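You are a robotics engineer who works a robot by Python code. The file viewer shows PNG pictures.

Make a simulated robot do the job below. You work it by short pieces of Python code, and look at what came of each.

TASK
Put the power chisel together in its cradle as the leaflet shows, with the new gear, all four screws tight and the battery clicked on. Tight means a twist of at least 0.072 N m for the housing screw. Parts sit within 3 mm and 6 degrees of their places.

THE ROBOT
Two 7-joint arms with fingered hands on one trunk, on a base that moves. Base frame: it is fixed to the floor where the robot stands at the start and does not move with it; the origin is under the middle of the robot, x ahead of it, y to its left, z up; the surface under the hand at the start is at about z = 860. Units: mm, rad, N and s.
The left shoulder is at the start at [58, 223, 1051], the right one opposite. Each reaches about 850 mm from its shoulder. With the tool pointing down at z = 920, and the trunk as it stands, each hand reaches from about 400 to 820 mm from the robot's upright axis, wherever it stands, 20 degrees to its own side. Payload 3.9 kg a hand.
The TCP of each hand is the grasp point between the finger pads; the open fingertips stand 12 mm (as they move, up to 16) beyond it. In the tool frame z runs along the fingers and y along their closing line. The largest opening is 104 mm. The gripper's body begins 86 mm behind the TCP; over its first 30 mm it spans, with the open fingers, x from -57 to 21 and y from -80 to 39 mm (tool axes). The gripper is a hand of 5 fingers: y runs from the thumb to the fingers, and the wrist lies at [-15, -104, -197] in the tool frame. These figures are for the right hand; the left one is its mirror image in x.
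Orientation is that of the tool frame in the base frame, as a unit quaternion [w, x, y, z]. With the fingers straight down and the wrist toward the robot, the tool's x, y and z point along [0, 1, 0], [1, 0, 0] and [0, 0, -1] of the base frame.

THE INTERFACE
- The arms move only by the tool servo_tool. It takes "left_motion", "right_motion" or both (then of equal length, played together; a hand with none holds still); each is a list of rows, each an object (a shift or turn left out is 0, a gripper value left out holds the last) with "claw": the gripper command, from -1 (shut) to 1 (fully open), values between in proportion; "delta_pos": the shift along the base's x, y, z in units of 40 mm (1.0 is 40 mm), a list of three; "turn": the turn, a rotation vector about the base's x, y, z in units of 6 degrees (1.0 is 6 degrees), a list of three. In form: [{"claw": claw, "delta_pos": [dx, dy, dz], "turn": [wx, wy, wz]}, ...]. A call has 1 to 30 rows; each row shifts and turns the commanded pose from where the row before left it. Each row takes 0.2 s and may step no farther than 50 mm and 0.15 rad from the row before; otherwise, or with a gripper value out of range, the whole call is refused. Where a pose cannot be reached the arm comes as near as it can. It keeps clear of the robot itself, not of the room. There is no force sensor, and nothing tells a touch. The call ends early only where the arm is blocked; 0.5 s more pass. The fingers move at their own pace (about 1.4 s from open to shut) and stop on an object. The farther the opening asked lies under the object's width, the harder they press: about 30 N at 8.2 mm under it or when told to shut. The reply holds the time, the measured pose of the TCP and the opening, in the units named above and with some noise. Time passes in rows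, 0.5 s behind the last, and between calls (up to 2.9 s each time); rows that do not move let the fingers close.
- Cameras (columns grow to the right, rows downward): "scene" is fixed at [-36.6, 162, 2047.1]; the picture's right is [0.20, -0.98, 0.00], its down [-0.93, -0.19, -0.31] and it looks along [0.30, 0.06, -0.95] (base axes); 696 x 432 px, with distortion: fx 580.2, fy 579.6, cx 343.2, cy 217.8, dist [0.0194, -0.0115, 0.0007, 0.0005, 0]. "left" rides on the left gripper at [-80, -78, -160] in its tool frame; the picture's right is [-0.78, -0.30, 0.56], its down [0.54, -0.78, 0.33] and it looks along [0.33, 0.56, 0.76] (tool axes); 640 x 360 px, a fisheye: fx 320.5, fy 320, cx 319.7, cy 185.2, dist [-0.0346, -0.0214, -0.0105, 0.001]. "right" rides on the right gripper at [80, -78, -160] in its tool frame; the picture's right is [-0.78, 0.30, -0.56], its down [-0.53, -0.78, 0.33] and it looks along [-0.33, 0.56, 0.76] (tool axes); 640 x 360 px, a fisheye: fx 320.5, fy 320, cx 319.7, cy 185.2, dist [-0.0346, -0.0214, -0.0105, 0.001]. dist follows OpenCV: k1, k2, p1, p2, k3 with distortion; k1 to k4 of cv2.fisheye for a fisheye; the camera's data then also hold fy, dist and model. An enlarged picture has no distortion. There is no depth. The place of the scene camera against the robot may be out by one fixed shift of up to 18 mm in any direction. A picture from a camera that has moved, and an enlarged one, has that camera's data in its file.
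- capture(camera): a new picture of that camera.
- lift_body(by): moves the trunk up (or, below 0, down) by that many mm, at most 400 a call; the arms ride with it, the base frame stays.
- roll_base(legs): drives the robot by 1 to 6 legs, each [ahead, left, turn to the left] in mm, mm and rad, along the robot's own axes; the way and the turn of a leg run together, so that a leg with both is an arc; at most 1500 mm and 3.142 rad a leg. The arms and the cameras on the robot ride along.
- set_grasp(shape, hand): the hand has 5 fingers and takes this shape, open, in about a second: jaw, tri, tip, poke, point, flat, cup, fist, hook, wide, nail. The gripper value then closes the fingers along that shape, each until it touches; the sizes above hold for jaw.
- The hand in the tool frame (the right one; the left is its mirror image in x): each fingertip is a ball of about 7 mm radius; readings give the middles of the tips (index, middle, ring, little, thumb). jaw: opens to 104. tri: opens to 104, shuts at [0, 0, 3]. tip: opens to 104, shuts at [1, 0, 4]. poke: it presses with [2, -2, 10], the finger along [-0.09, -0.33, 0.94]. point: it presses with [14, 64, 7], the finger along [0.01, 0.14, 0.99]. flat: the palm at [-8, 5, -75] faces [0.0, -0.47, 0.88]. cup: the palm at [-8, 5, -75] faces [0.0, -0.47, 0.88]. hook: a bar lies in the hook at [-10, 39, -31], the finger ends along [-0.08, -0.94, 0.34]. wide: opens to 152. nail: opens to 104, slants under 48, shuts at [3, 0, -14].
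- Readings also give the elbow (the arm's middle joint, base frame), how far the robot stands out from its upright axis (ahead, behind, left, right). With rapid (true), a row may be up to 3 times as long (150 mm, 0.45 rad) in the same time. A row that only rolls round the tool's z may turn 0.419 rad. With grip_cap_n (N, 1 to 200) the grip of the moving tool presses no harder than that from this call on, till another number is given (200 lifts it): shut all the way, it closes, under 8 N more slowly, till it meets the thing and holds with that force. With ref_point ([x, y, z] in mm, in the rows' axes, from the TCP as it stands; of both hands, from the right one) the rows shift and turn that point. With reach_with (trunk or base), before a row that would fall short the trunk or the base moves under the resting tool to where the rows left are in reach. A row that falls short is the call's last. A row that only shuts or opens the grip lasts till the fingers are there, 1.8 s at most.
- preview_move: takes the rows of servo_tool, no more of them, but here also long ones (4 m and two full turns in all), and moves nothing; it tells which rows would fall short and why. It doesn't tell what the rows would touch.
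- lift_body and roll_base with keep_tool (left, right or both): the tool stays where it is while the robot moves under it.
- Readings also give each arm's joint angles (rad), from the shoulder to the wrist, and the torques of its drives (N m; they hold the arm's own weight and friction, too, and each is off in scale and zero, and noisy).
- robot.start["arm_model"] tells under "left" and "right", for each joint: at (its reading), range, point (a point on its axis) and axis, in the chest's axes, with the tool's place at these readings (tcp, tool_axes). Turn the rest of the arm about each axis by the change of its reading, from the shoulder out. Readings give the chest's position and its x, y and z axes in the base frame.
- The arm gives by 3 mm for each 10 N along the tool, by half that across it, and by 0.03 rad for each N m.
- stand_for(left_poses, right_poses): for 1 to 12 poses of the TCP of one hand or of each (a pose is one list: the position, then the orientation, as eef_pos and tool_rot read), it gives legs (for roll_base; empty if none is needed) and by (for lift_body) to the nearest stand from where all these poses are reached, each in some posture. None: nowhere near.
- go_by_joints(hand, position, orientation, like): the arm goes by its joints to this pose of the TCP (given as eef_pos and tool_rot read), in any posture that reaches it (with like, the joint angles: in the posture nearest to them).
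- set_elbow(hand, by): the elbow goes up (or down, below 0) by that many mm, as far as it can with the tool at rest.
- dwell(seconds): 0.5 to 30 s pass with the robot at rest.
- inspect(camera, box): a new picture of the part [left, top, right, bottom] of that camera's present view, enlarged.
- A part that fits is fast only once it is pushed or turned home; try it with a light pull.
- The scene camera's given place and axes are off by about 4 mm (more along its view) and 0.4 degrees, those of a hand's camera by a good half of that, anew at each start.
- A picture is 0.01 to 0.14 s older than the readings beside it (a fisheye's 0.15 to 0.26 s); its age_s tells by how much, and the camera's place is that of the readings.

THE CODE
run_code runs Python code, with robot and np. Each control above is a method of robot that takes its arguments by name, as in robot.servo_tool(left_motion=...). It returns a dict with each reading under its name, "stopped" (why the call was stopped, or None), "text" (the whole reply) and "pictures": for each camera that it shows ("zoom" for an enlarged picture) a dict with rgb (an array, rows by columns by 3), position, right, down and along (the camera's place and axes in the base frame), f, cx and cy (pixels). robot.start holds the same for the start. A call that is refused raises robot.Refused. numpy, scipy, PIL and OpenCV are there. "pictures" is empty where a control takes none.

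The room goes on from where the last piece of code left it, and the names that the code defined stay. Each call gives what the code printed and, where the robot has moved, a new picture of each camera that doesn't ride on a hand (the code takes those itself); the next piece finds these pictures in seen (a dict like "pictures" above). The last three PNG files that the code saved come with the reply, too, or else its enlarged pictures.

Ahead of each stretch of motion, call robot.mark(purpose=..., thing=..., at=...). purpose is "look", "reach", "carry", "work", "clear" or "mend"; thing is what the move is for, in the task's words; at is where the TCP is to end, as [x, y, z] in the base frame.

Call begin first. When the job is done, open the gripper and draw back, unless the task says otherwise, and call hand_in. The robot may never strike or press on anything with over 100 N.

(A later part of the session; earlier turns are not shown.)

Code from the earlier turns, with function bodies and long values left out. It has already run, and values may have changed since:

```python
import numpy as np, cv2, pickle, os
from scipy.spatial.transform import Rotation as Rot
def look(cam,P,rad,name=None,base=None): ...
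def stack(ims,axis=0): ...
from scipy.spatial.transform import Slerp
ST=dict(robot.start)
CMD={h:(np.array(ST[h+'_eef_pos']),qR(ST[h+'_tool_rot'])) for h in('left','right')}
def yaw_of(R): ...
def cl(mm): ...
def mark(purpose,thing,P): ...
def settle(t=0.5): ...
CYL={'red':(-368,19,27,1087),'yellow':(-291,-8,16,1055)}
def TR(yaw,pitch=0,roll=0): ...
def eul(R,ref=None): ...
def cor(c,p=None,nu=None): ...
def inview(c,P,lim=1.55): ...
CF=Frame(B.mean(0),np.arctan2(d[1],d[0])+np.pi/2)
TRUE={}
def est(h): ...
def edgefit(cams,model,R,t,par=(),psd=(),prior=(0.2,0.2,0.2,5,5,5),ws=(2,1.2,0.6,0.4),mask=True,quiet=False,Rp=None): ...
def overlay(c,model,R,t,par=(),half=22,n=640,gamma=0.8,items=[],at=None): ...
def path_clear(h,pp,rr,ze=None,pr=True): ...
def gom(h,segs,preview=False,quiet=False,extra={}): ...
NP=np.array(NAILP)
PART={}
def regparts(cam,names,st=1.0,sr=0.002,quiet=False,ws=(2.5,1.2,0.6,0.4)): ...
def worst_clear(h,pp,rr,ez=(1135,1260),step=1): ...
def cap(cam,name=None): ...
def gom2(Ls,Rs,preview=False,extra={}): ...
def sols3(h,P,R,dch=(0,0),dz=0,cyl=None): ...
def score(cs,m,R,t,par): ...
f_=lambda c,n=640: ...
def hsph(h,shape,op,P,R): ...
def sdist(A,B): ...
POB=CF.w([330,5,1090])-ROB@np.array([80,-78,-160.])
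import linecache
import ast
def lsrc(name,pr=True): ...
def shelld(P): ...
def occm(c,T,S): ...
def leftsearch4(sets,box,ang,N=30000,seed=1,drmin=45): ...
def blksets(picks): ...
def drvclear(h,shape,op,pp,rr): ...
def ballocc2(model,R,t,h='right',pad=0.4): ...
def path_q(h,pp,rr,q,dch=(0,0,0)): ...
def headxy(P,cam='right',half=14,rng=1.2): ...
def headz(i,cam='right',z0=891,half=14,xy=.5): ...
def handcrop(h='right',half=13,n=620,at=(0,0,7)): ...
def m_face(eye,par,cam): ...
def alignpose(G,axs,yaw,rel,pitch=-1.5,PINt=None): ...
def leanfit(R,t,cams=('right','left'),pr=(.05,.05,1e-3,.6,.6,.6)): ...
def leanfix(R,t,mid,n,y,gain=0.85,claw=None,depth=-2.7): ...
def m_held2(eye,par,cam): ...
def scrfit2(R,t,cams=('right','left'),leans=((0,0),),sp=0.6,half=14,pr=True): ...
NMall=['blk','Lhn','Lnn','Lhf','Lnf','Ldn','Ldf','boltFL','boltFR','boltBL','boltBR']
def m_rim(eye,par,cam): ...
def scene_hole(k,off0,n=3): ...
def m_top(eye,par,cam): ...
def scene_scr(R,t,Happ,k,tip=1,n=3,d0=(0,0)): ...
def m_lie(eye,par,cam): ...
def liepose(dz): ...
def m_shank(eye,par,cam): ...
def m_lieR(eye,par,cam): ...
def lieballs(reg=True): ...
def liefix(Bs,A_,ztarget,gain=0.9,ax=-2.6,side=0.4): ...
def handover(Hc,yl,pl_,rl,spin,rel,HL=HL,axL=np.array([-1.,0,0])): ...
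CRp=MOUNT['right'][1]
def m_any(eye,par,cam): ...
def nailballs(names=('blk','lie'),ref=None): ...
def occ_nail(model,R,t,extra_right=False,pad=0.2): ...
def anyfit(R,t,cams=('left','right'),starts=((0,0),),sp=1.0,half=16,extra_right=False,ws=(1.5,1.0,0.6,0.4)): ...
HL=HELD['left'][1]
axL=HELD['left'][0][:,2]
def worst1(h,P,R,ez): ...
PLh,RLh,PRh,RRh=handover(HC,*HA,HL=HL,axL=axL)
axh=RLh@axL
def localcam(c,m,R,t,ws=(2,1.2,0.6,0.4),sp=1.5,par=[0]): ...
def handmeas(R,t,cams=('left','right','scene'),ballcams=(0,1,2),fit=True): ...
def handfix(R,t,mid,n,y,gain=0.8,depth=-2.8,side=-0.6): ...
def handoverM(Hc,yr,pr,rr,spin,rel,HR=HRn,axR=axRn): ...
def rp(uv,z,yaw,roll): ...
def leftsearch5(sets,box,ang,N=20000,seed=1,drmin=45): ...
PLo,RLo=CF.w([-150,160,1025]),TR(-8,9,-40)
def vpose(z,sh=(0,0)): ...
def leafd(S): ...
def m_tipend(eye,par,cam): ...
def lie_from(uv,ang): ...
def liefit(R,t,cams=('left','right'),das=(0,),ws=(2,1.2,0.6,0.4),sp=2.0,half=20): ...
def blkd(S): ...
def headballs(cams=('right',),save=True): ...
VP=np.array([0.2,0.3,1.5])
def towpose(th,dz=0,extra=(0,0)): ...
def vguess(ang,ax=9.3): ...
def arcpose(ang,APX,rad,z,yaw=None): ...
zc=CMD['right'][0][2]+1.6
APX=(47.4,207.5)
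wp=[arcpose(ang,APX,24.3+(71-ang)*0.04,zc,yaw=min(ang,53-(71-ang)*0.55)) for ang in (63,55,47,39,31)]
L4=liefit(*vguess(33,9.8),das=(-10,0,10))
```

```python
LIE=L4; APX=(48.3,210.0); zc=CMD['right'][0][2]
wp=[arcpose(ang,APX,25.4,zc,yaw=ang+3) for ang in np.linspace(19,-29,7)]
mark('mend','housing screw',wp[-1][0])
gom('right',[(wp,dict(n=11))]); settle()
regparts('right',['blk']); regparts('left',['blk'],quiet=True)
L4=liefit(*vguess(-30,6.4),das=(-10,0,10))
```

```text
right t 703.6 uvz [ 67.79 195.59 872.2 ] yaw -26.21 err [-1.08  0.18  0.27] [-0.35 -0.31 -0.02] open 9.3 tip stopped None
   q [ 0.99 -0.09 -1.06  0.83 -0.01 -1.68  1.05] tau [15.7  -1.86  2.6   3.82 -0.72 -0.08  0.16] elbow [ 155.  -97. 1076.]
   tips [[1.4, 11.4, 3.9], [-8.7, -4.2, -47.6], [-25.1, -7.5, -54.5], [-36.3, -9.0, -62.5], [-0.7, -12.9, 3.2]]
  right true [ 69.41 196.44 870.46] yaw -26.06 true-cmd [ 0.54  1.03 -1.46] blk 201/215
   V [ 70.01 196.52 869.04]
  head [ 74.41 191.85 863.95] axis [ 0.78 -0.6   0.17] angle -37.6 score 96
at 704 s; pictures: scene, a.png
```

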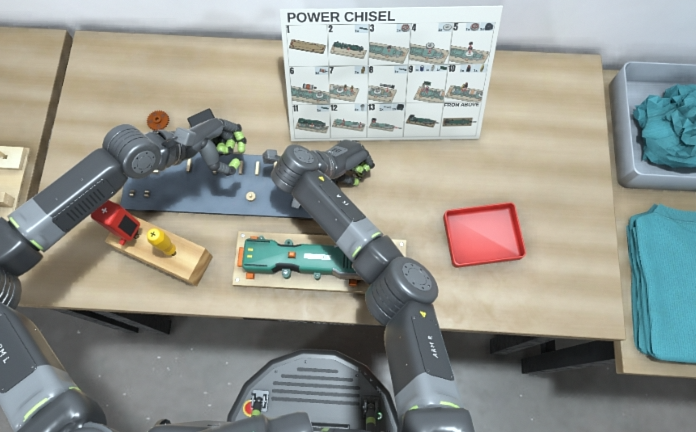

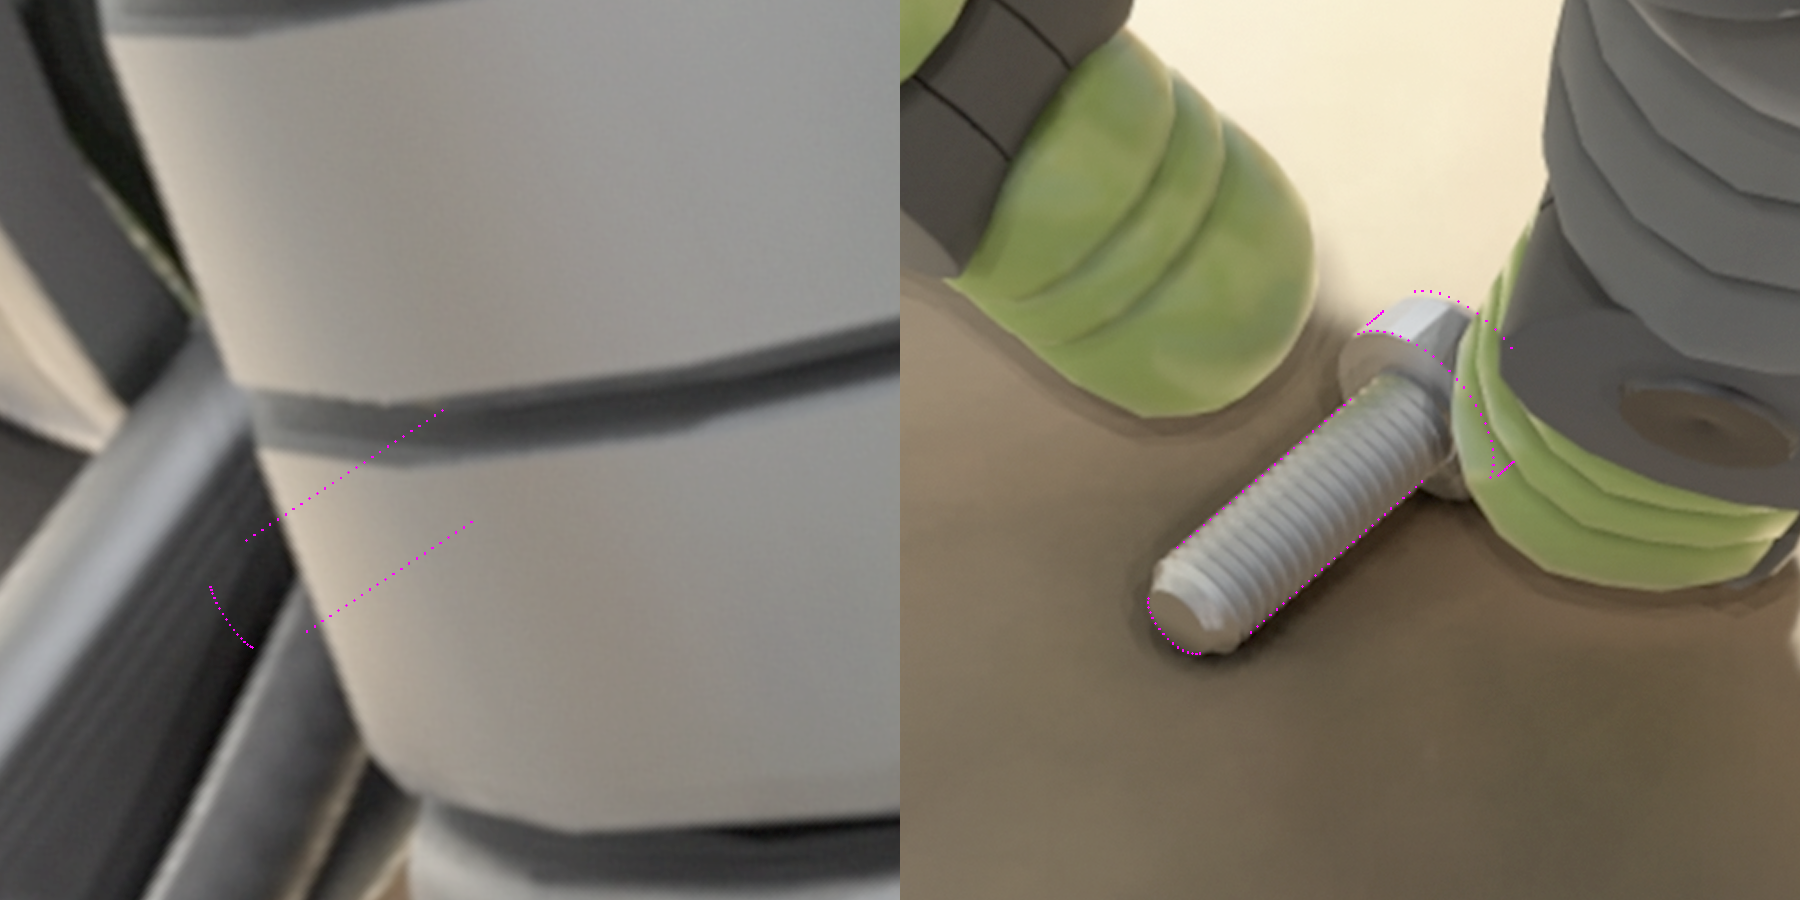

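```python
LIE=L4
for n in ['handover','handmeas','handfix','gom2','viapose','path_clear','worst_clear','lsrc']:
    try: _=lsrc(n)
    except Exception as e: print(n,e)
```

```text
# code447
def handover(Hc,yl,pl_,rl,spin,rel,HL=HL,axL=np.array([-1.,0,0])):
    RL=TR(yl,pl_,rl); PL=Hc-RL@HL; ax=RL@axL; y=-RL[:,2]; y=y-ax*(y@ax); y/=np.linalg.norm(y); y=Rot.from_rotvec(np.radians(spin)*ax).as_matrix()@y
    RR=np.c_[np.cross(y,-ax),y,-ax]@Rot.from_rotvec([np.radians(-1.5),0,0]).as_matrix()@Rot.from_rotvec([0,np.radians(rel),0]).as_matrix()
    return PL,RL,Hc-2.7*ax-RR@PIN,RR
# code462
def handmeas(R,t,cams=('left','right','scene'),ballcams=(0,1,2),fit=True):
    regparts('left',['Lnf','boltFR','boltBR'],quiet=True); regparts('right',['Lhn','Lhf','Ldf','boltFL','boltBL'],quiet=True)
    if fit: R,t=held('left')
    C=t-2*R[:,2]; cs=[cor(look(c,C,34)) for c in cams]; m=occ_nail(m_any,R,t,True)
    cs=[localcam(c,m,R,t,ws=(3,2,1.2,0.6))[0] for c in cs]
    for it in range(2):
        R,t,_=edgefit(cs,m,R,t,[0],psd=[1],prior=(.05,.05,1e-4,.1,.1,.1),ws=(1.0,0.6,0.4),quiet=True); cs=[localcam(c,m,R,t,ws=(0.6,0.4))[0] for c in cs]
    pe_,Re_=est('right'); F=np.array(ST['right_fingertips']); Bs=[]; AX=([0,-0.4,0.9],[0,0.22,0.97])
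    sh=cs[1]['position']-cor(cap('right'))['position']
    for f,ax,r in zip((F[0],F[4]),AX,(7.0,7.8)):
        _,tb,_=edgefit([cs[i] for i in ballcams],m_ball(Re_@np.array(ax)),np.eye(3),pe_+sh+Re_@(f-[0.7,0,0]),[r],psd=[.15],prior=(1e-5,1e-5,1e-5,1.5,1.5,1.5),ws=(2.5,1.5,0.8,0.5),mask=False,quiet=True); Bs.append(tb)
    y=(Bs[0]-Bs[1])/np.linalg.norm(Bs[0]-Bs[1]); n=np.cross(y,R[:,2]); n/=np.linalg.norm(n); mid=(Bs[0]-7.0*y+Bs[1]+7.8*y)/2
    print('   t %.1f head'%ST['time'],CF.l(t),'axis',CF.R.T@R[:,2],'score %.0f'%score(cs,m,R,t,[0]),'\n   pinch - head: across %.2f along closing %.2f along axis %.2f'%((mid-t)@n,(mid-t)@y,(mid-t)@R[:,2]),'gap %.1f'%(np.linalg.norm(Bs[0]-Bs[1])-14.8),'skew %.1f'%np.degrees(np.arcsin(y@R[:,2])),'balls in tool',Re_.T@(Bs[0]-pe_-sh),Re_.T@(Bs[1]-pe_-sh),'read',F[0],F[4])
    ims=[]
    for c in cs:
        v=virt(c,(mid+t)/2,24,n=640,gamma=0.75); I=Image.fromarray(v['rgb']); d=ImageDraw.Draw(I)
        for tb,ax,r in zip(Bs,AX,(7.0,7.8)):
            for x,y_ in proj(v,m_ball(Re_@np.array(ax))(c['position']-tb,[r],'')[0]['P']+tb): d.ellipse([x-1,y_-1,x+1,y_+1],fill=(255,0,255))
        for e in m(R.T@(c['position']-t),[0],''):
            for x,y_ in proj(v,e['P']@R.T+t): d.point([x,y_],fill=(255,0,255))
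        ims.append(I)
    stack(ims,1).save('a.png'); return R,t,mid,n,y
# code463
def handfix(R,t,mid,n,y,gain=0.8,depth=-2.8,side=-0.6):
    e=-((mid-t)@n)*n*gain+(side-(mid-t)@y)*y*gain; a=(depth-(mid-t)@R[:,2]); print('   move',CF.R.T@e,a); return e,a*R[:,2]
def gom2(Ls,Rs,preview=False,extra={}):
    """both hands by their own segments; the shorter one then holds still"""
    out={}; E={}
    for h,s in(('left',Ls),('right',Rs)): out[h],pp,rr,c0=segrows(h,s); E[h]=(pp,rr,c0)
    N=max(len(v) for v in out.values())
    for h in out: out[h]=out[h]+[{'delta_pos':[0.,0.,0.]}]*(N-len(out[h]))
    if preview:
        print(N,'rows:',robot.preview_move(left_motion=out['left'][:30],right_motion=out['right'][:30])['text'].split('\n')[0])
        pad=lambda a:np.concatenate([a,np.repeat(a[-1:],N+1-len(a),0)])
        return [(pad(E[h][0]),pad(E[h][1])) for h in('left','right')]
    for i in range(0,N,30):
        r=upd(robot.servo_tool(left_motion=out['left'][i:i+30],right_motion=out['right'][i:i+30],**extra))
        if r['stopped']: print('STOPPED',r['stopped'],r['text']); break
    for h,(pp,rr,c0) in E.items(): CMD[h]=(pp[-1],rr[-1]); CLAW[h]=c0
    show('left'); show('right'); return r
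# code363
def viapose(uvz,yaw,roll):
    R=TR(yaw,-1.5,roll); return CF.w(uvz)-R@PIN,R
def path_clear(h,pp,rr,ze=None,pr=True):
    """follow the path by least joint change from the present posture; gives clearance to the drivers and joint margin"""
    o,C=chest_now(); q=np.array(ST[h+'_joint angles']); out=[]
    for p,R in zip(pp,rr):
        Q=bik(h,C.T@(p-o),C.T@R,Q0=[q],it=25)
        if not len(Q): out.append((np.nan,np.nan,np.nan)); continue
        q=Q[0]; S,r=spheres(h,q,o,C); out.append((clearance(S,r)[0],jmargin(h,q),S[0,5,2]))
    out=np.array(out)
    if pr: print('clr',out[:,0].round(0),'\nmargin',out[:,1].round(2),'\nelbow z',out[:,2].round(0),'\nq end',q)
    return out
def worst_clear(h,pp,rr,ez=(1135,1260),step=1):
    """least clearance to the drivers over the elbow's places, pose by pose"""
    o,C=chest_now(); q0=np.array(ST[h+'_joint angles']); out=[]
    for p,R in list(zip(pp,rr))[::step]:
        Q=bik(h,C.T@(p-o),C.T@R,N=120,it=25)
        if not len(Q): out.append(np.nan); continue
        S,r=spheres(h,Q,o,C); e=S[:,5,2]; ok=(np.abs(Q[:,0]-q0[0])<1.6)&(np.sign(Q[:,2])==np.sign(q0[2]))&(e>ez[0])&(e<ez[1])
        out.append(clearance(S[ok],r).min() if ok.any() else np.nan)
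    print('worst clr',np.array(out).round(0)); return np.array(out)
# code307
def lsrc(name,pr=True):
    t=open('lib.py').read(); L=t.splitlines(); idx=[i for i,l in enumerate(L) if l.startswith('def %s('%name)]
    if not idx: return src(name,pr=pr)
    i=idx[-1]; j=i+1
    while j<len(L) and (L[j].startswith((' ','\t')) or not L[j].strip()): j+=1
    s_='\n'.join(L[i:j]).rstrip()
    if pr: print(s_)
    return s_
at 704 s; pictures: none, as the robot has not moved
```

```python
import inspect as _i
_=lsrc('src')
```

```text
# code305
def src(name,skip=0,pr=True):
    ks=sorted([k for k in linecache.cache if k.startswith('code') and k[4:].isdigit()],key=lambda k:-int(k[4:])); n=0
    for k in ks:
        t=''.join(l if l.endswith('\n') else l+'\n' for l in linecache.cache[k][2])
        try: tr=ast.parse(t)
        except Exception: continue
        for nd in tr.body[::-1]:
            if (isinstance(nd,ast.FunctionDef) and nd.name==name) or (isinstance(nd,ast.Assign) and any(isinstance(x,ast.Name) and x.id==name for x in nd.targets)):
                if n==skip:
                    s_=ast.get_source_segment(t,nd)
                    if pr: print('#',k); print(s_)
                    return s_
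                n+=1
at 704 s; pictures: none, as the robot has not moved
```

```python
for k in range(452,470):
    key='code%d'%k
    if key in linecache.cache:
        t=''.join(l if l.endswith('\n') else l+'\n' for l in linecache.cache[key][2])
        tr=ast.parse(t); body=[ast.get_source_segment(t,nd) for nd in tr.body if not isinstance(nd,ast.FunctionDef)]
        print('#',key); print('\n'.join(body)[:1100])
```

```text
t_motion=[{'claw':-1.0}],grip_cap_n=5))
CLAW['left']=-1.0
print(ST['time'],ST['left_opening'],ST['left_fingertips'][0],ST['left_fingertips'][4])
Ia=stack([Image.fromarray(vlook(c,GP+[0,0,2],18,n=620,gamma=0.7)['rgb']) for c in('left','right')],1)
Pq,Rq=CMD['left']
mark('carry','screw',Pq+[0,0,16])
gom('left',[([(Pq+[0,0,16],Rq)],dict(n=2,ease=False))],quiet=True)
settle()
print(ST['time'],ST['left_opening'],ST['left_fingertips'][0],ST['left_fingertips'][4])
regparts('left',['blk','boltBR'])
Ib=stack([Image.fromarray(vlook(c,GP+[0,0,15],22,n=620,gamma=0.7)['rgb']) for c in('left','right')],1)
stack([Ia,Ib],0).save('a.png')
# code457
regparts('right',['blk','Lhf','boltBL'])
C_=GP+[0,0,15]
vs=[virt(cor(look(c,C_,25)),C_,22,n=620,gamma=0.7) for c in('left','right')]
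Hh=tri([(vs[0],np.array([440,1098-620.])),(vs[1],np.array([868-620,1088-620.]))])[0]
pe_,Re_=est('left')
Tp=pe_+Re_@np.array([-3.5,-1.5,-9.8])
axs=(Hh-Tp)/np.linalg.norm(Hh-Tp)
print(CF.l(Hh),np.linalg.norm(Hh-Tp))
Rn_,tn_=anyfit(Rot.align_vectors([axs],[[0,0,1]])[0].as_matrix(),Hh,starts=((0,0),(5,0),(-5,0),(0,5),(0,-5)))
# code458
settle(1.0)
regparts('left',['blk','boltBR'],quiet=True)
regparts('right',['blk','Lhf','boltBL'],quiet=True)
Rn_,tn_=anyfit(Rn_,tn_)
hold('left',Rn_,tn_)
print(ST['left_fingertips'][0],ST['left_fingertips'][4])
HL=HELD['left'][1]
axL=HELD['left'][0][:,2]
cand=[]
LS_=handmodel('left','nail',0)
for i in range(500):
    Hc=CF.w([rng_.uniform(-20,20),rng_.uniform(130,160),rng_.uniform(945,1000)]); a_=(rng_.uniform(-38,-5),rng_.uniform(-5,15),rng_.uniform(-62,-42),rng_.uniform(-20,10),8)
    PL,RL,PR,RR=handover(Hc,*a_,HL=HL,axL=axL); SL=np.c_[PL+LS_[0][:,:3]@RL.T,LS_[0][:,3]]; SR=np.c_[PR+RS_[0][:,:3]@RR.T,RS_[0][:,3]]
    low=min((SL[:,2]-SL[:,3]).min(),(SR[:,2]-SR[:,3]).min()); sh=min((shelld(SL[:,:3])-SL[:,3]).min(),(shelld(SR[:,:3])-SR[:,3]).min())
    if low<895 or sh<30: continue
    ml,ql=bestm('left',PL,RL,(0,0,0),CYL,N=25)
    if ml<0.4: continue
    mr,qr=bestm('right',PR,RR,(0,0,0),CYL,N=25)
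    if mr<0.4: continue
    cL=PL+RL@CLp; cRr=PR+RR@CRp; vis=(occm(cL,Hc[None],np.r_[SL,SR]).min(),occm(cRr,Hc[None],np.r_[SL,SR]).min())
    cand.append((min(ml,0.7)+min(mr,0.7)-(Hc[2]-92
# code459
HC=CF.w([-5,145,980])
HA=(-15,8,-49,-12,8)
PLh,RLh,PRh,RRh=handover(HC,*HA,HL=HL,axL=axL)
axh=RLh@axL
Pl,Rl=CMD['left']
Ls=[([(Pl+[0,0,20],Rl),(CF.w([-12,148,935]),TR(-30,3,-18)),aim('left',PLh,RLh)],dict(vmax=22,wmax=0.1))]
Rs=[([aim('right',PRh+axh*70,RRh)],dict(n=8)),([aim('right',PRh+axh*14,RRh)],dict(n=6))]
Rs=[([aim('right',PRh+axh*75+CF.R@[10,5,-20],RRh),aim('right',PRh+axh*45,RRh),aim('right',PRh+axh*14,RRh)],dict(n=15))]
(pl,rl_),(pr_,rr_)=gom2(Ls,Rs,preview=True)
path_clear('left',pl,rl_)
path_clear('right',pr_,rr_)
print([round(float(sdist(hsph('left','nail',0,pl[i],rl_[i]),hsph('right','tip',16,pr_[i],rr_[i])))) for i in range(len(pl))])
print([round(float((shelld(S[:,:3])-S[:,3]).min())) for S in(hsph('right','tip',16,pr_[i],rr_[i]) for i in range(len(pl)))])
(pl2,_),(pr2,_)=gom2(Ls,[(Rs[0][0]+[aim('right',PRh,RRh)],dict(n=16))],preview=True)
worst_clear('left',pl[-4:],rl_[-4:],ez=(1135,1260))
# code460
cand=[]
for i in range(160):
    Hc=CF.w([rng_.uniform(-10,15),rng_.uniform(115,150),rng_.uniform(975,1010)]); a_=(rng_.uniform(-22,10),rng_.uniform(0,20),rng_.uniform(-52,-38),-12,8)
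    PL,RL,PR,RR=handover(Hc,*a_,HL=HL,axL=axL); SL=np.c_[PL+LS_[0][:,:3]@RL.T,LS_[0][:,3]]; SR=np.c_[PR+RS_[0][:,:3]@RR.T,RS_[0][:,3]]
    low=min((SL[:,2]-SL[:,3]).min(),(SR[:,2]-SR[:,3]).min()); sh=min((shelld(SL[:,:3])-SL[:,3]).min(),(shelld(SR[:,:3])-SR[:,3]).min())
    if low<895 or sh<30: continue
    w_=worst1('left',PL,RL,(1125,1260))
    if w_<22: continue
    mr,qr=bestm('right',PR,RR,(0,0,0),CYL,N=25)
    if mr<0.5: continue
    cand.append((min(w_,40)/40+min(mr,0.7)-(Hc[2]-925)/100,w_,mr,CF.l(Hc).round(0),np.round(a_),round(low),round(sh),qr.round(1)))
cand.sort(key=lambda x:-x[0])
print(len(cand))
for x in cand[:10]: print('%.0f %.2f'%x[1:3],*x[3:])
# code461
HC=CF.w([0,128,995])
HA=(-3,6,-43,-12,8)
PLh,RLh,PRh,RRh=handover(HC,*HA,HL=HL,axL=axL)
axh=RLh@axL
Ls=[([(Pl+[0,0,20],Rl),(CF.w([-10,142,945]),TR(-24,2,-14)),aim('left',PLh,RLh)],dict(vmax=22,wmax=0.1))]
Rs=[([aim('right',PRh+axh*75+CF.R@[10,5,-20],RRh),aim('right',PRh+axh*45,RRh),aim('right',PRh+axh*14,RRh)],dict(n=15))]
(pl,rl_),(pr_,rr_)=gom2(Ls,Rs,preview=True)
ol=path_clear('left',pl,rl_)
or_=path_clear('right',pr_,rr_)
dd=[round(float(sdist(hsph('left','nail',0,pl[i],rl_[i]),hsph('right','tip',16,pr_[i],rr_[i])))) for i in range(len(pl))]
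print(dd)
if np.nanmin(ol[:,0])>28 and min(dd[:-2])>20 and not np.isnan(or_).any():
    mark('carry','screw',pl[-1]); gom2(Ls,Rs); settle()
    bl,br=cap('left'),cap('right'); print([k for k in NMall if inview(cor(bl),PART[k][1],1.9)],[k for k in NMall if inview(cor(br),PART[k][1],1.9)]); stack([f_(bl,540),f_(br,540)],1).save('b.png')
    stack([Image.fromarray(vlook(c,HC+axh*3,h_,n=640,gamma=0.7)['rgb']) for c,h_ in(('left',28),('right',28),('scene',34))],1).save('a.png')
# code462
Rn_,tn_,mid,n_,y_=handmeas(*held('left'))
# code463
hold('left',Rn_,tn_)
e,a_=handfix(Rn_,tn_,mid,n_,y_)
Pq,Rq=CMD['right']
mark('reach','screw',Pq+e+a_)
gom('right',[([(Pq+e+0.4*a_,Rq),(Pq+e+a_,Rq)],dict(n=4))],quiet=True)
settle()
Rn_,tn_,mid,n_,y_=handmeas(*held('left'))
# code464
hold('left',Rn_,tn_)
e,a_=handfix(Rn_,tn_,mid,n_,y_,gain=0.95)
Pq,Rq=CMD['right']
gom('right',[([(Pq+e+a_*0.9,Rq)],dict(n=1))],quiet=True)
settle()
Rn_,tn_,mid,n_,y_=handmeas(*held('left'))
# code465
hold('left',Rn_,tn_)
r=upd(robot.servo_tool(right_motion=[{'claw':-1.0}],grip_cap_n=3))
CLAW['right']=-1.0
settle(1.2)
print(ST['right_opening'],ST['left_fingertips'][0],ST['left_fingertips'][4])
Rn_,tn_,mid,n_,y_=handmeas(*held('left'))
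stack([REF,handcrop()],1).save('b.png')
# code466
I0=handcrop()
settle(1.0)
regparts('left',['Lnf','boltFR','boltBR'])
regparts('right',['Lhn','Lhf','Ldf','boltFL','boltBL'])
I1=handcrop()
stack([I0,I1],1).save('b.png')
print(ST['right_opening'],ST['right_fingertips'][0],ST['right_fingertips'][4])
R,t=held('left')
cs=[cor(look(c,t-3*R[:,2],26)) for c in('left','right','scene')]
pe_,Re_=est('right')
F=np.array(ST['right_fingertips'])
Bs=[]
AX=([0,-0.25,0.97],[0,0.1,0.99])
for f,ax,r in zip((F[0],F[4]),AX,(7.0,7.8)):
    _,tb,_=edgefit(cs,m_ball(Re_@np.array(ax)),np.eye(3),pe_+Re_@(f-[0.7,0,0]),[r],psd=[.05],prior=(1e-5,1e-5,1e-5,1.2,1.2,1.2),ws=(1.5,0.8,0.5),mask=False,quiet=True); Bs.append(tb)
R,t,_=edgefit(cs,occ_nail(m_any,R,t,True),R,t,[0],psd=[1],prior=(.03,.03,1e-4,.7,.7,.7),ws=(1.2,0.7,0.4),quiet=True)
y=(Bs[0]-Bs[1])/np.linalg.norm(Bs[0]-Bs[1])
n=np.cross(y,R[:,2])
n/=np.linalg.norm(n)
B3=np.c_[n,y,R[:,2]]
print([B3.T@(b-t) for b in Bs],[Re_.T@(b-pe_) for b in Bs],Re_.T@(t-pe_))
ims=[]
for c in cs:
    v=virt(c,t-3*R[:,2],17,n=640,gamma=0.7); I=Image.fromarray(v['rgb']); d=ImageDraw.Draw(I)
    for tb,ax,r in zip(Bs,AX,(7.0,
# code467
mark('clear','screw',CMD['left'][0])
r=upd(robot.servo_tool(left_motion=[{'claw':cl(16)}]))
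CLAW['left']=cl(16)
settle()
print(ST['right_opening'],ST['right_fingertips'][0],ST['right_fingertips'][4],ST['left_fingertips'][0],ST['left_fingertips'][4])
regparts('left',['Lnf','boltFR','boltBR'],quiet=True)
regparts('right',['Lhn','Lhf','Ldf','boltBL'],quiet=True)
I2=handcrop()
stack([I1,I2],1).save('b.png')
cs=[cor(look(c,t-8*R[:,2],24)) for c in('left','right','scene')]
stack([overlay(c,m_any,R,t,[0],half=19,n=640,at=t-8*R[:,2],gamma=0.7) for c in cs],1).save('a.png')
# code468
bl=cap('left')
f_(bl,720).save('b.png')
c=cor(look('scene',CF.w([40,190,862]),90))
gridview(c,CF,(40,190),75,862,n=900).save('a.png')
# code469
c=cor(bl)
g=CF.w(np.array([[u,v,863] for u in range(0,120,4) for v in range(150,290,4)],float))
uv=proj(c,g)
j=np.linalg.norm(uv-[314,194],axis=1).argmin()
C_=g[j]
print(CF.l(C_))
c=cor(look('left',C_,50))
q=CF.l(C_)
stack([gridview(c,CF,(q[0],q[1]),40,863,n=900),Image.fromarray(virt(c,C_,26,n=900,gamma=0.6)['rgb'])],1).save('a.png')
at 704 s; pictures: none, as the robot has not moved
```

```python
def pcode(k,n=1500):
    key='code%d'%k
    if key in linecache.cache:
        t=''.join(l if l.endswith('\n') else l+'\n' for l in linecache.cache[key][2])
        tr=ast.parse(t); body=[ast.get_source_segment(t,nd) for nd in tr.body if not isinstance(nd,ast.FunctionDef)]
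        print('#',key); print('\n'.join(body)[:n])
for k in range(451,457): pcode(k,1000)
print(HL,axL,CF.l(PLo),CF.l(POB))
```

```text
# code451
Hh=tri([(vs[0],np.array([408,218.])),(vs[1],np.array([1128-640,378.])),(vs[2],np.array([1614-1280,425.]))])[0]
Tp=tri([(vs[0],np.array([222,357.])),(vs[1],np.array([918-640,246.]))])[0]
print(CF.l(Hh),CF.l(Tp),np.linalg.norm(Hh-Tp))
axs=(Hh-Tp)/np.linalg.norm(Hh-Tp)
R1=Rot.align_vectors([axs],[[0,0,1]])[0].as_matrix()
R1,t1,_=edgefit(cs,m_any,R1,Hh,[0],psd=[1],prior=(.06,.06,1e-4,1,1,1),ws=(1.5,1.0,0.6,0.4),quiet=True)
print(CF.l(t1),CF.R.T@R1[:,2],score(cs,m_any,R1,t1,[0]))
LIE=(R1,t1)
stack([overlay(c,m_any,R1,t1,[0],half=14,n=640,at=t1-10*R1[:,2],gamma=0.7) for c in cs],1).save('a.png')
CB=CF.w([-56,150,873])
BV2={c:cor(look(c,CB,48)) for c in('left','scene','right')}
BVv={c:virt(BV2[c],CB,40,n=950,gamma=1.0,upv=(0,0,1) if c!='scene' else CF.R[:,1]) for c in BV2}
stack([Image.fromarray(BVv[c]['rgb']) for c in('left','right')],1).save('b.png')
Image.fromarray(BVv['scene']['rgb']).save('c.png')
# code452
R1,t1=LIE
GP=t1-14.5*R1[:,2]
a2=CF.R.T@R1[:,2]
YL=np.degrees(np.arctan2(a2[1],a2[0]))
RLp=TR(YL)
PLp=np.r_[GP[:2],869.7+7.2]-RLp@NP
print(YL,CF.l(PLp),NP)
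Ls=[([(CF.w([-150,215,1030]),TR(-64,-9,20)),(CF.w([-40,165,945]),TR(-43,-2,4)),(PLp+[0,0,36],RLp),(PLp+[0,0,6],RLp)],dict(vmax=32,claw=cl(16)))]
pl,rl_=gom('left',Ls,preview=True)
path_clear('left',pl,rl_)
worst_clear('left',pl[-5:],rl_[-5:],ez=(1120,1260))
SR_=hsph('right','tip',15,*est('right'))
print([round(float(sdist(SR_,hsph('left','nail',30,p,r)))) for p,r in zip(pl,rl_)])
S=hsph('left','nail',16,PLp,RLp)
print('shell',(shelld(S[:,:3])-S[:,3]).min().round(0),'cam',CF.l(PLp+RLp@CLp))
# code453
mark('mend','screw',pl[-1])
gom('left',Ls,quiet=True)
settle()
TRUE['left']=(np.zeros(3),np.eye(3))
base=cap('left')
print([k for k in NMall if inview(cor(base),PART[k][1],1.9)],ST['left_elbow'],ST['left_opening'],ST['left_fingertips'][0],ST['left_fingertips'][4])
regparts('left',['blk'])
regparts('right',['blk'])
C_=GP+[0,0,3]
cs=[cor(look(c,C_,32)) for c in('left','right')]
stack([overlay(c,m_any,*LIE,[0],half=26,n=900,at=C_,gamma=0.7) for c in cs],1).save('a.png')
f_(base,540).save('b.png')
# code454
PART['lie']=(*LIE,[0])
MOD['lie']=m_any
Bs,A_=nailballs()
# code455
Pq,Rq=CMD['left']
e=3.1*A_[:,1]-1.5*A_[:,0]
R2=rz(-1.5,Rq)
P2=Pq+Rq@NP-R2@NP+e
gom('left',[([(P2-[0,0,1.5],R2)],dict(n=1)),([(P2-[0,0,6.6],R2)],dict(n=2))],quiet=True)
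settle()
Bs,A_=nailballs()
# code456
r=upd(robot.servo_tool(left_motion=[{'claw':-1.0}],grip_cap_n=5))
CLAW['left']=-1.0
print(ST['time'],ST['left_opening'],ST['left_fingertips'][0],ST['left_fingertips'][4])
Ia=stack([Image.fromarray(vlook(c,GP+[0,0,2],18,n=620,gamma=0.7)['rgb']) for c in('left','right')],1)
Pq,Rq=CMD['left']
mark('carry','screw',Pq+[0,0,16])
gom('left',[([(Pq+[0,0,16],Rq)],dict(n=2,ease=False))],quiet=True)
settle()
print(ST['time'],ST['left_opening'],ST['left_fingertips'][0],ST['left_fingertips'][4])
regparts('left',['blk','boltBR'])
Ib=stack([Image.fromarray(vlook(c,GP+[0,0,15],22,n=620,gamma=0.7)['rgb']) for c in('left','right')],1)
stack([Ia,Ib],0).save('a.png')
[-18.04  -1.96  -5.12] [-0.97  0.04  0.25] [-150.  160. 1025.] [227.27 109.79 961.35]
at 704 s; pictures: none, as the robot has not moved
```

```python
print('PRh',CF.l(PRh),eul(RRh),'axh',CF.R.T@axh,'PLh',CF.l(PLh),eul(RLh))
R1,t1=LIE; GP=t1-14.5*R1[:,2]; a2=CF.R.T@R1[:,2]; YL=np.degrees(np.arctan2(a2[1],a2[0])); RLp=TR(YL); PLp=np.r_[GP[:2],859.7+7.2]-RLp@NP
print(YL,CF.l(PLp),CF.l(GP))
SLp=hsph('left','nail',16,PLp,RLp); q=CF.l(SLp[:,:3]); dm=np.linalg.norm(np.maximum(np.c_[q[:,0]-21,np.zeros(len(q)),q[:,2]-869.7],0),axis=1)-SLp[:,3]
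print('leaf',leafd(SLp),'mat',dm.min())
for off in ((10,5,-20),(50,10,-10),(80,0,0),(100,-10,0)):
    Pw=PRh+axh*75+CF.R@np.array(off,float); SR_=hsph('right','tip',16,Pw,RRh); cRr=Pw+RRh@CRp
    print(off,CF.l(Pw).round(),'cam',CF.l(cRr).round(),'dist L',round(float(sdist(SR_,SLp))),'vis',occm(cRr,np.array([GP,t1]),np.r_[SLp,SR_]).round(),'shell',(shelld(SR_[:,:3])-SR_[:,3]).min().round(),sols3('right',Pw,RRh))
_=lsrc('fovm')
```

```text
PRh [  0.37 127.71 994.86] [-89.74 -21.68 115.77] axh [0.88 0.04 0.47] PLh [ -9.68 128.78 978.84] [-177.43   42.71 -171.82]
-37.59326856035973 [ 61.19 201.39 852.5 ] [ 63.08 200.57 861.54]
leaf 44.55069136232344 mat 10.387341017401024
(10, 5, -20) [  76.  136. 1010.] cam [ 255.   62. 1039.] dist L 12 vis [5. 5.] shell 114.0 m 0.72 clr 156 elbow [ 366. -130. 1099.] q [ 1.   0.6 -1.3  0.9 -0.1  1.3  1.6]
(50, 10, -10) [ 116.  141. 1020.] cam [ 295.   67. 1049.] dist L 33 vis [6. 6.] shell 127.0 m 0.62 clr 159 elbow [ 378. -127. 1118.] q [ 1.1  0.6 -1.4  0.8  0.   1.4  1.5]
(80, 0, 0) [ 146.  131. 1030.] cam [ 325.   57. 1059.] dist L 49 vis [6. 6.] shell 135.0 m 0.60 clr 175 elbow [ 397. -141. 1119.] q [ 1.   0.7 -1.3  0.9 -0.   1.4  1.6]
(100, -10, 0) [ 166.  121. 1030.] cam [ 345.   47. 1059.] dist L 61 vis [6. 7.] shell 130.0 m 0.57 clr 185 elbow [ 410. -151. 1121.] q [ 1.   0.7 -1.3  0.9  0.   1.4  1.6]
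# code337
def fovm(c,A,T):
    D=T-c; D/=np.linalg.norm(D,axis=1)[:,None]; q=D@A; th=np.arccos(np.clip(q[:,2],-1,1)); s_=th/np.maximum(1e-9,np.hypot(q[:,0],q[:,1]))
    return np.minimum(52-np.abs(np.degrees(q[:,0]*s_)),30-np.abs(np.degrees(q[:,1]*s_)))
at 704 s; pictures: none, as the robot has not moved
```

```python
pc,Rc=CMD['right']; PW=PRh+axh*75+CF.R@np.array([70,0,-5.]); sl=Slerp([0,1],Rot.from_matrix([Rc,RRh])); print(np.degrees(np.linalg.norm(Rot.from_matrix(RRh@Rc.T).as_rotvec())))
Rs=[([(pc+[0,0,9],Rc)],dict(n=3,ease=False)),([(pc+CF.R@[8,-5,45],sl(0.08).as_matrix()),(CF.w([125,160,985]),sl(0.5).as_matrix()),(PW,RRh)],dict(vmax=26,wmax=0.13,claw=cl(15.5)))]
Pl,Rl=CMD['left']
Ls=[([(Pl,Rl)],dict(n=9)),([(CF.w([-70,180,1000]),TR(-22,4,-22)),(CF.w([35,197,935]),TR(-35,1,-4)),(PLp+[0,0,30],RLp),(PLp+[0,0,9],RLp)],dict(vmax=28))]
(pl,rl_),(pr_,rr_)=gom2(Ls,Rs,preview=True)
ol=path_clear('left',pl,rl_); or_=path_clear('right',pr_,rr_)
print([round(float(sdist(hsph('left','nail',16,pl[i],rl_[i]),hsph('right','tip',16,pr_[i],rr_[i])))) for i in range(len(pl))])
print('leaf',[round(leafd(hsph('right','tip',16,p,r))) for p,r in zip(pr_,rr_)],[round(leafd(hsph('left','nail',16,p,r))) for p,r in zip(pl,rl_)])
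print('low',[round((lambda S:(S[:,2]-S[:,3]).min())(hsph('right','tip',16,p,r))) for p,r in zip(pr_,rr_)])
worst_clear('left',pl[-6:],rl_[-6:],ez=(1120,1260))
```

```text
134.6574783129053
23 rows: every row is in reach
clr [60. 60. 60. 60. 60. 60. 60. 60. 60. 60. 63. 69. 73. 77. 80. 79. 77. 76. 69. 58. 47. 38. 33. 33.] 
margin [0.97 0.97 0.97 0.97 0.97 0.97 0.97 0.97 0.97 0.97 0.98 1.02 1.   0.97 0.89 0.81 0.73 0.65 0.57 0.51 0.45 0.43 0.42 0.42] 
elbow z [1208. 1208. 1208. 1208. 1208. 1208. 1208. 1208. 1208. 1208. 1209. 1212. 1214. 1216. 1216. 1215. 1212. 1208. 1201. 1190. 1177. 1166. 1160. 1160.] 
q end [ 1.31  0.02 -1.79  0.92  1.2  -0.63  0.47]
clr [ 49.  50.  52.  53.  61.  77.  88.  98. 108. 117. 125. 133. 139. 146. 151. 157. 162. 166. 171. 175. 175. 174. 172. 172.] 
margin [0.31 0.31 0.31 0.3  0.28 0.28 0.32 0.39 0.48 0.59 0.72 0.69 0.69 0.71 0.75 0.8  0.88 0.94 0.8  0.69 0.61 0.55 0.51 0.48] 
elbow z [1077. 1078. 1079. 1079. 1073. 1065. 1058. 1052. 1048. 1046. 1046. 1047. 1051. 1057. 1063. 1068. 1064. 1053. 1042. 1036. 1033. 1035. 1039. 1042.] 
q end [ 0.74  0.47 -0.4   0.88  2.36 -1.53 -1.24]
[52, 50, 48, 46, 42, 55, 80, 110, 143, 176, 202, 213, 197, 177, 154, 132, 113, 94, 75, 65, 46, 39, 38, 38]
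leaf [54, 55, 57, 58, 66, 83, 95, 107, 116, 125, 133, 141, 148, 155, 162, 169, 173, 174, 175, 176, 177, 178, 176, 173] [152, 152, 152, 152, 152, 152, 152, 152, 152, 152, 144, 130, 120, 115, 111, 106, 100, 93, 85, 75, 63, 54, 49, 49]
low [861, 864, 867, 870, 882, 905, 918, 929, 939, 947, 954, 960, 965, 970, 975, 980, 985, 989, 993, 996, 998, 983, 972, 966]
worst clr [21. 26. 40. 38. 33. 33.]
at 704 s; pictures: scene
```

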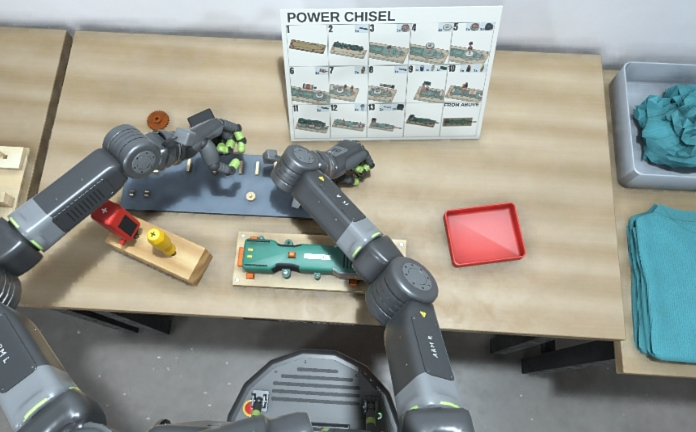

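```python
Ls=[([(Pl,Rl)],dict(n=9)),([(CF.w([-70,180,1000]),TR(-22,4,-22)),(CF.w([35,197,935]),TR(-35,1,-4)),(PLp+[0,0,33],RLp),(PLp+[0,0,12],RLp)],dict(vmax=28))]
mark('mend','housing screw',PLp+[0,0,12])
gom2(Ls,Rs); settle()
TRUE['left']=(np.zeros(3),np.eye(3)); TRUE['right']=(np.zeros(3),np.eye(3))
bl=cap('left'); br=cap('right'); print([k for k in NMall+['blk'] if inview(cor(bl),PART[k][1],1.9)],[k for k in NMall+['blk'] if inview(cor(br),PART[k][1],1.9)])
stack([f_(bl,500),f_(br,500)],1).save('b.png')
regparts('left',['blk']); regparts('right',['blk','Lhf','boltBL','boltBR'])
C_=GP+[0,0,3]; cs=[cor(look(c,C_,36)) for c in('left','right')]
stack([overlay(c,m_any,*LIE,[0],half=30,n=900,at=C_,gamma=0.7) for c in cs],1).save('a.png')
```

```text
left t 709.9 uvz [ 59.17 199.55 863.8 ] yaw -37.72 err [-2.02 -1.84 -0.7 ] [-0.15  0.06 -0.13] open 16.9 nail stopped None
   q [ 1.31  0.04 -1.79  0.96  1.18 -0.64  0.49] tau [18.22 -0.57  4.71  0.54 -0.21  0.47  0.  ] elbow [-239.  -59. 1165.]
   tips [[-3.0, 15.8, -13.2], [9.5, -2.8, -47.1], [25.0, -7.6, -55.4], [37.0, -8.7, -62.2], [-3.3, -16.0, -14.5]]
right t 709.9 uvz [ 136.18  131.27 1025.4 ] yaw 52.89 err [-0.18  0.39  0.05] [0.07 0.09 0.06] open 14.3 tip stopped None
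   q [ 0.75  0.48 -0.44  0.87  2.4  -1.53 -1.26] tau [13.93  5.37  4.24  5.16  1.13 -0.02  0.15] elbow [ 343. -155. 1047.]
   tips [[1.4, 14.3, 3.5], [-8.7, -4.2, -47.6], [-25.1, -7.5, -54.5], [-36.3, -9.0, -62.5], [-0.4, -14.4, 2.8]]
['blk', 'boltBR', 'blk'] ['blk', 'Lhn', 'Lnn', 'Lhf', 'Ldn', 'Ldf', 'boltFL', 'boltBL', 'blk']
  left true [ 62.   200.16 863.04] yaw -37.65 true-cmd [ 0.81 -1.23 -1.46] blk 152/158
  right true [ 137.83  131.7  1025.91] yaw 52.67 true-cmd [1.47 0.81 0.56] blk 115/130 Lhf 119/120 boltBL 32/39
at 710 s; pictures: scene, b.png, a.png
```

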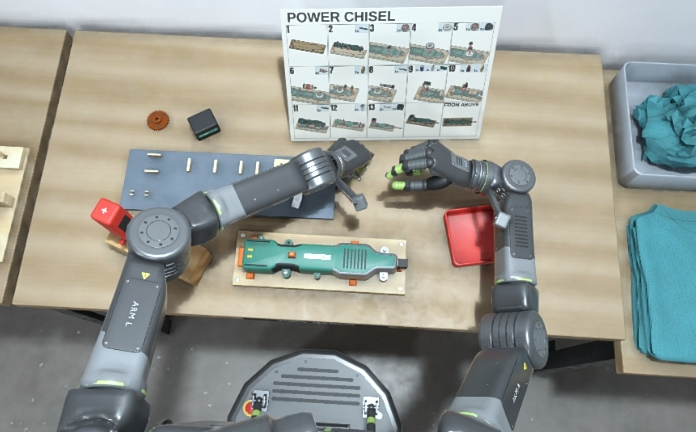

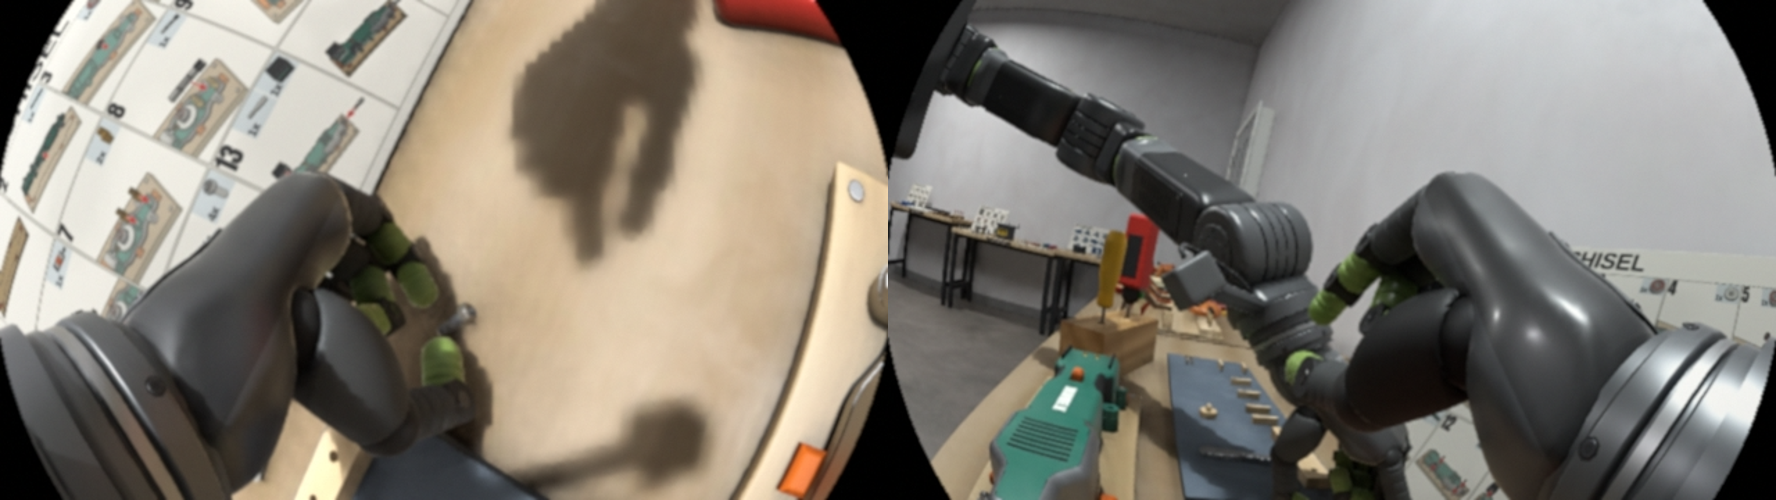

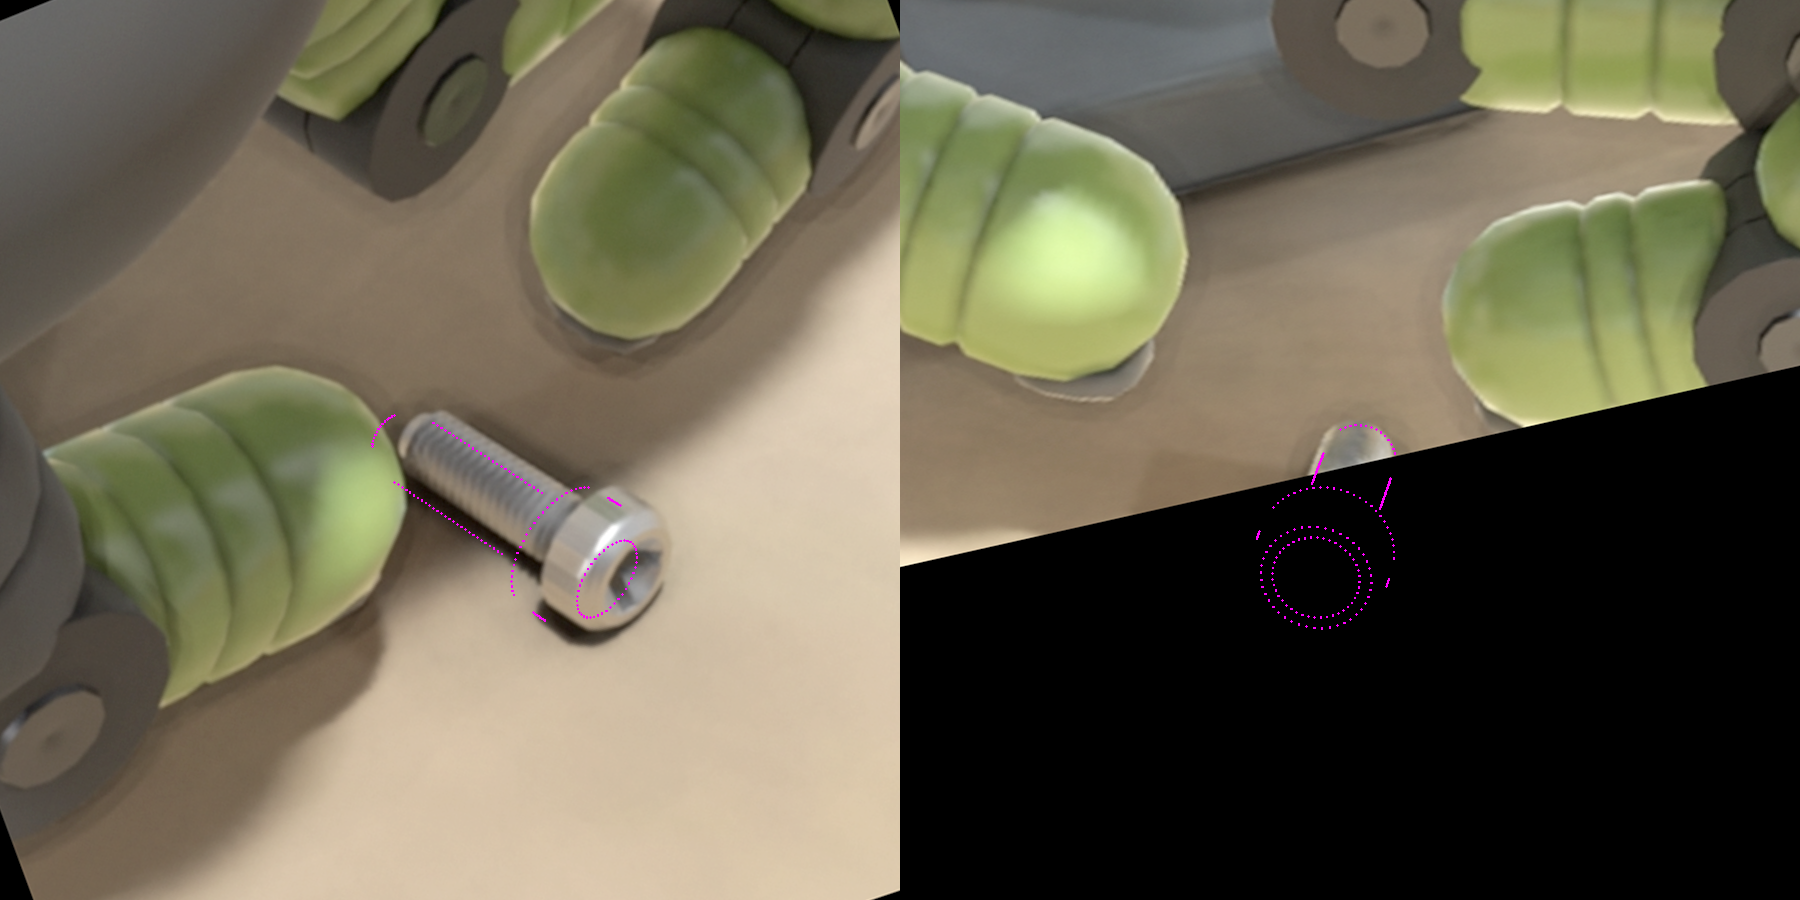

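```python
regparts('left',['blk','boltBR'])
def liefit(R,t,cams=('left','right'),das=(0,),ws=(2,1.2,0.6,0.4),sp=2.0,half=20,er=False):
    C=t-8*R[:,2]; cs=[cor(look(c,C,half*1.25)) for c in cams]; best=None
    for da in das:
        Rz=Rot.from_rotvec([0,0,np.radians(da)]).as_matrix(); R_=Rz@R; m=occ_nail(m_any,R_,t,er)
        Ra,ta,_=edgefit(cs,m,R_,t,[0],psd=[1],prior=(.15,.01,1e-4,sp,sp,0.4),ws=ws,quiet=True); sc=score(cs,m,Ra,ta,[0])
        if best is None or sc>best[0]: best=(sc,Ra,ta,m)
    sc,Ra,ta,m=best; ax=CF.R.T@Ra[:,2]; print('  head',CF.l(ta),'axis',ax,'angle %.1f score %.0f'%(np.degrees(np.arctan2(ax[1],ax[0])),sc))
    stack([overlay(c,m,Ra,ta,[0],half=half,n=900,at=C,gamma=0.7) for c in cs],1).save('b.png'); return Ra,ta
LIE=liefit(*lie_from((75.4,192.5),-38),cams=('left',),das=(-5,0,5),ws=(3,2,1.2,0.6,0.4)); PART['lie']=(*LIE,[0])
Bs,A_=nailballs(names=('blk',))
```

```text
left true [ 59.86 199.58 863.49] yaw -37.69 true-cmd [-1.33 -1.81 -1.01] blk 151/152 boltBR 50/50
  head [ 74.1  191.52 864.37] axis [ 0.78 -0.6   0.16] angle -37.6 score 128
  left true [ 59.75 199.58 863.46] yaw -37.68 true-cmd [-1.44 -1.82 -1.04] blk 148/150 boltBR 50/50
   index axial, side [-13.44  14.27] over mat 6.73 tool [ -2.84  16.59 -13.03] read [ -3.   15.8 -13.2]
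   thumb axial, side [-14.34 -18.42] over mat 7.99 tool [ -1.99 -16.1  -14.16] read [ -1.6 -16.6 -14.4]
at 710 s; pictures: b.png, a.png
```

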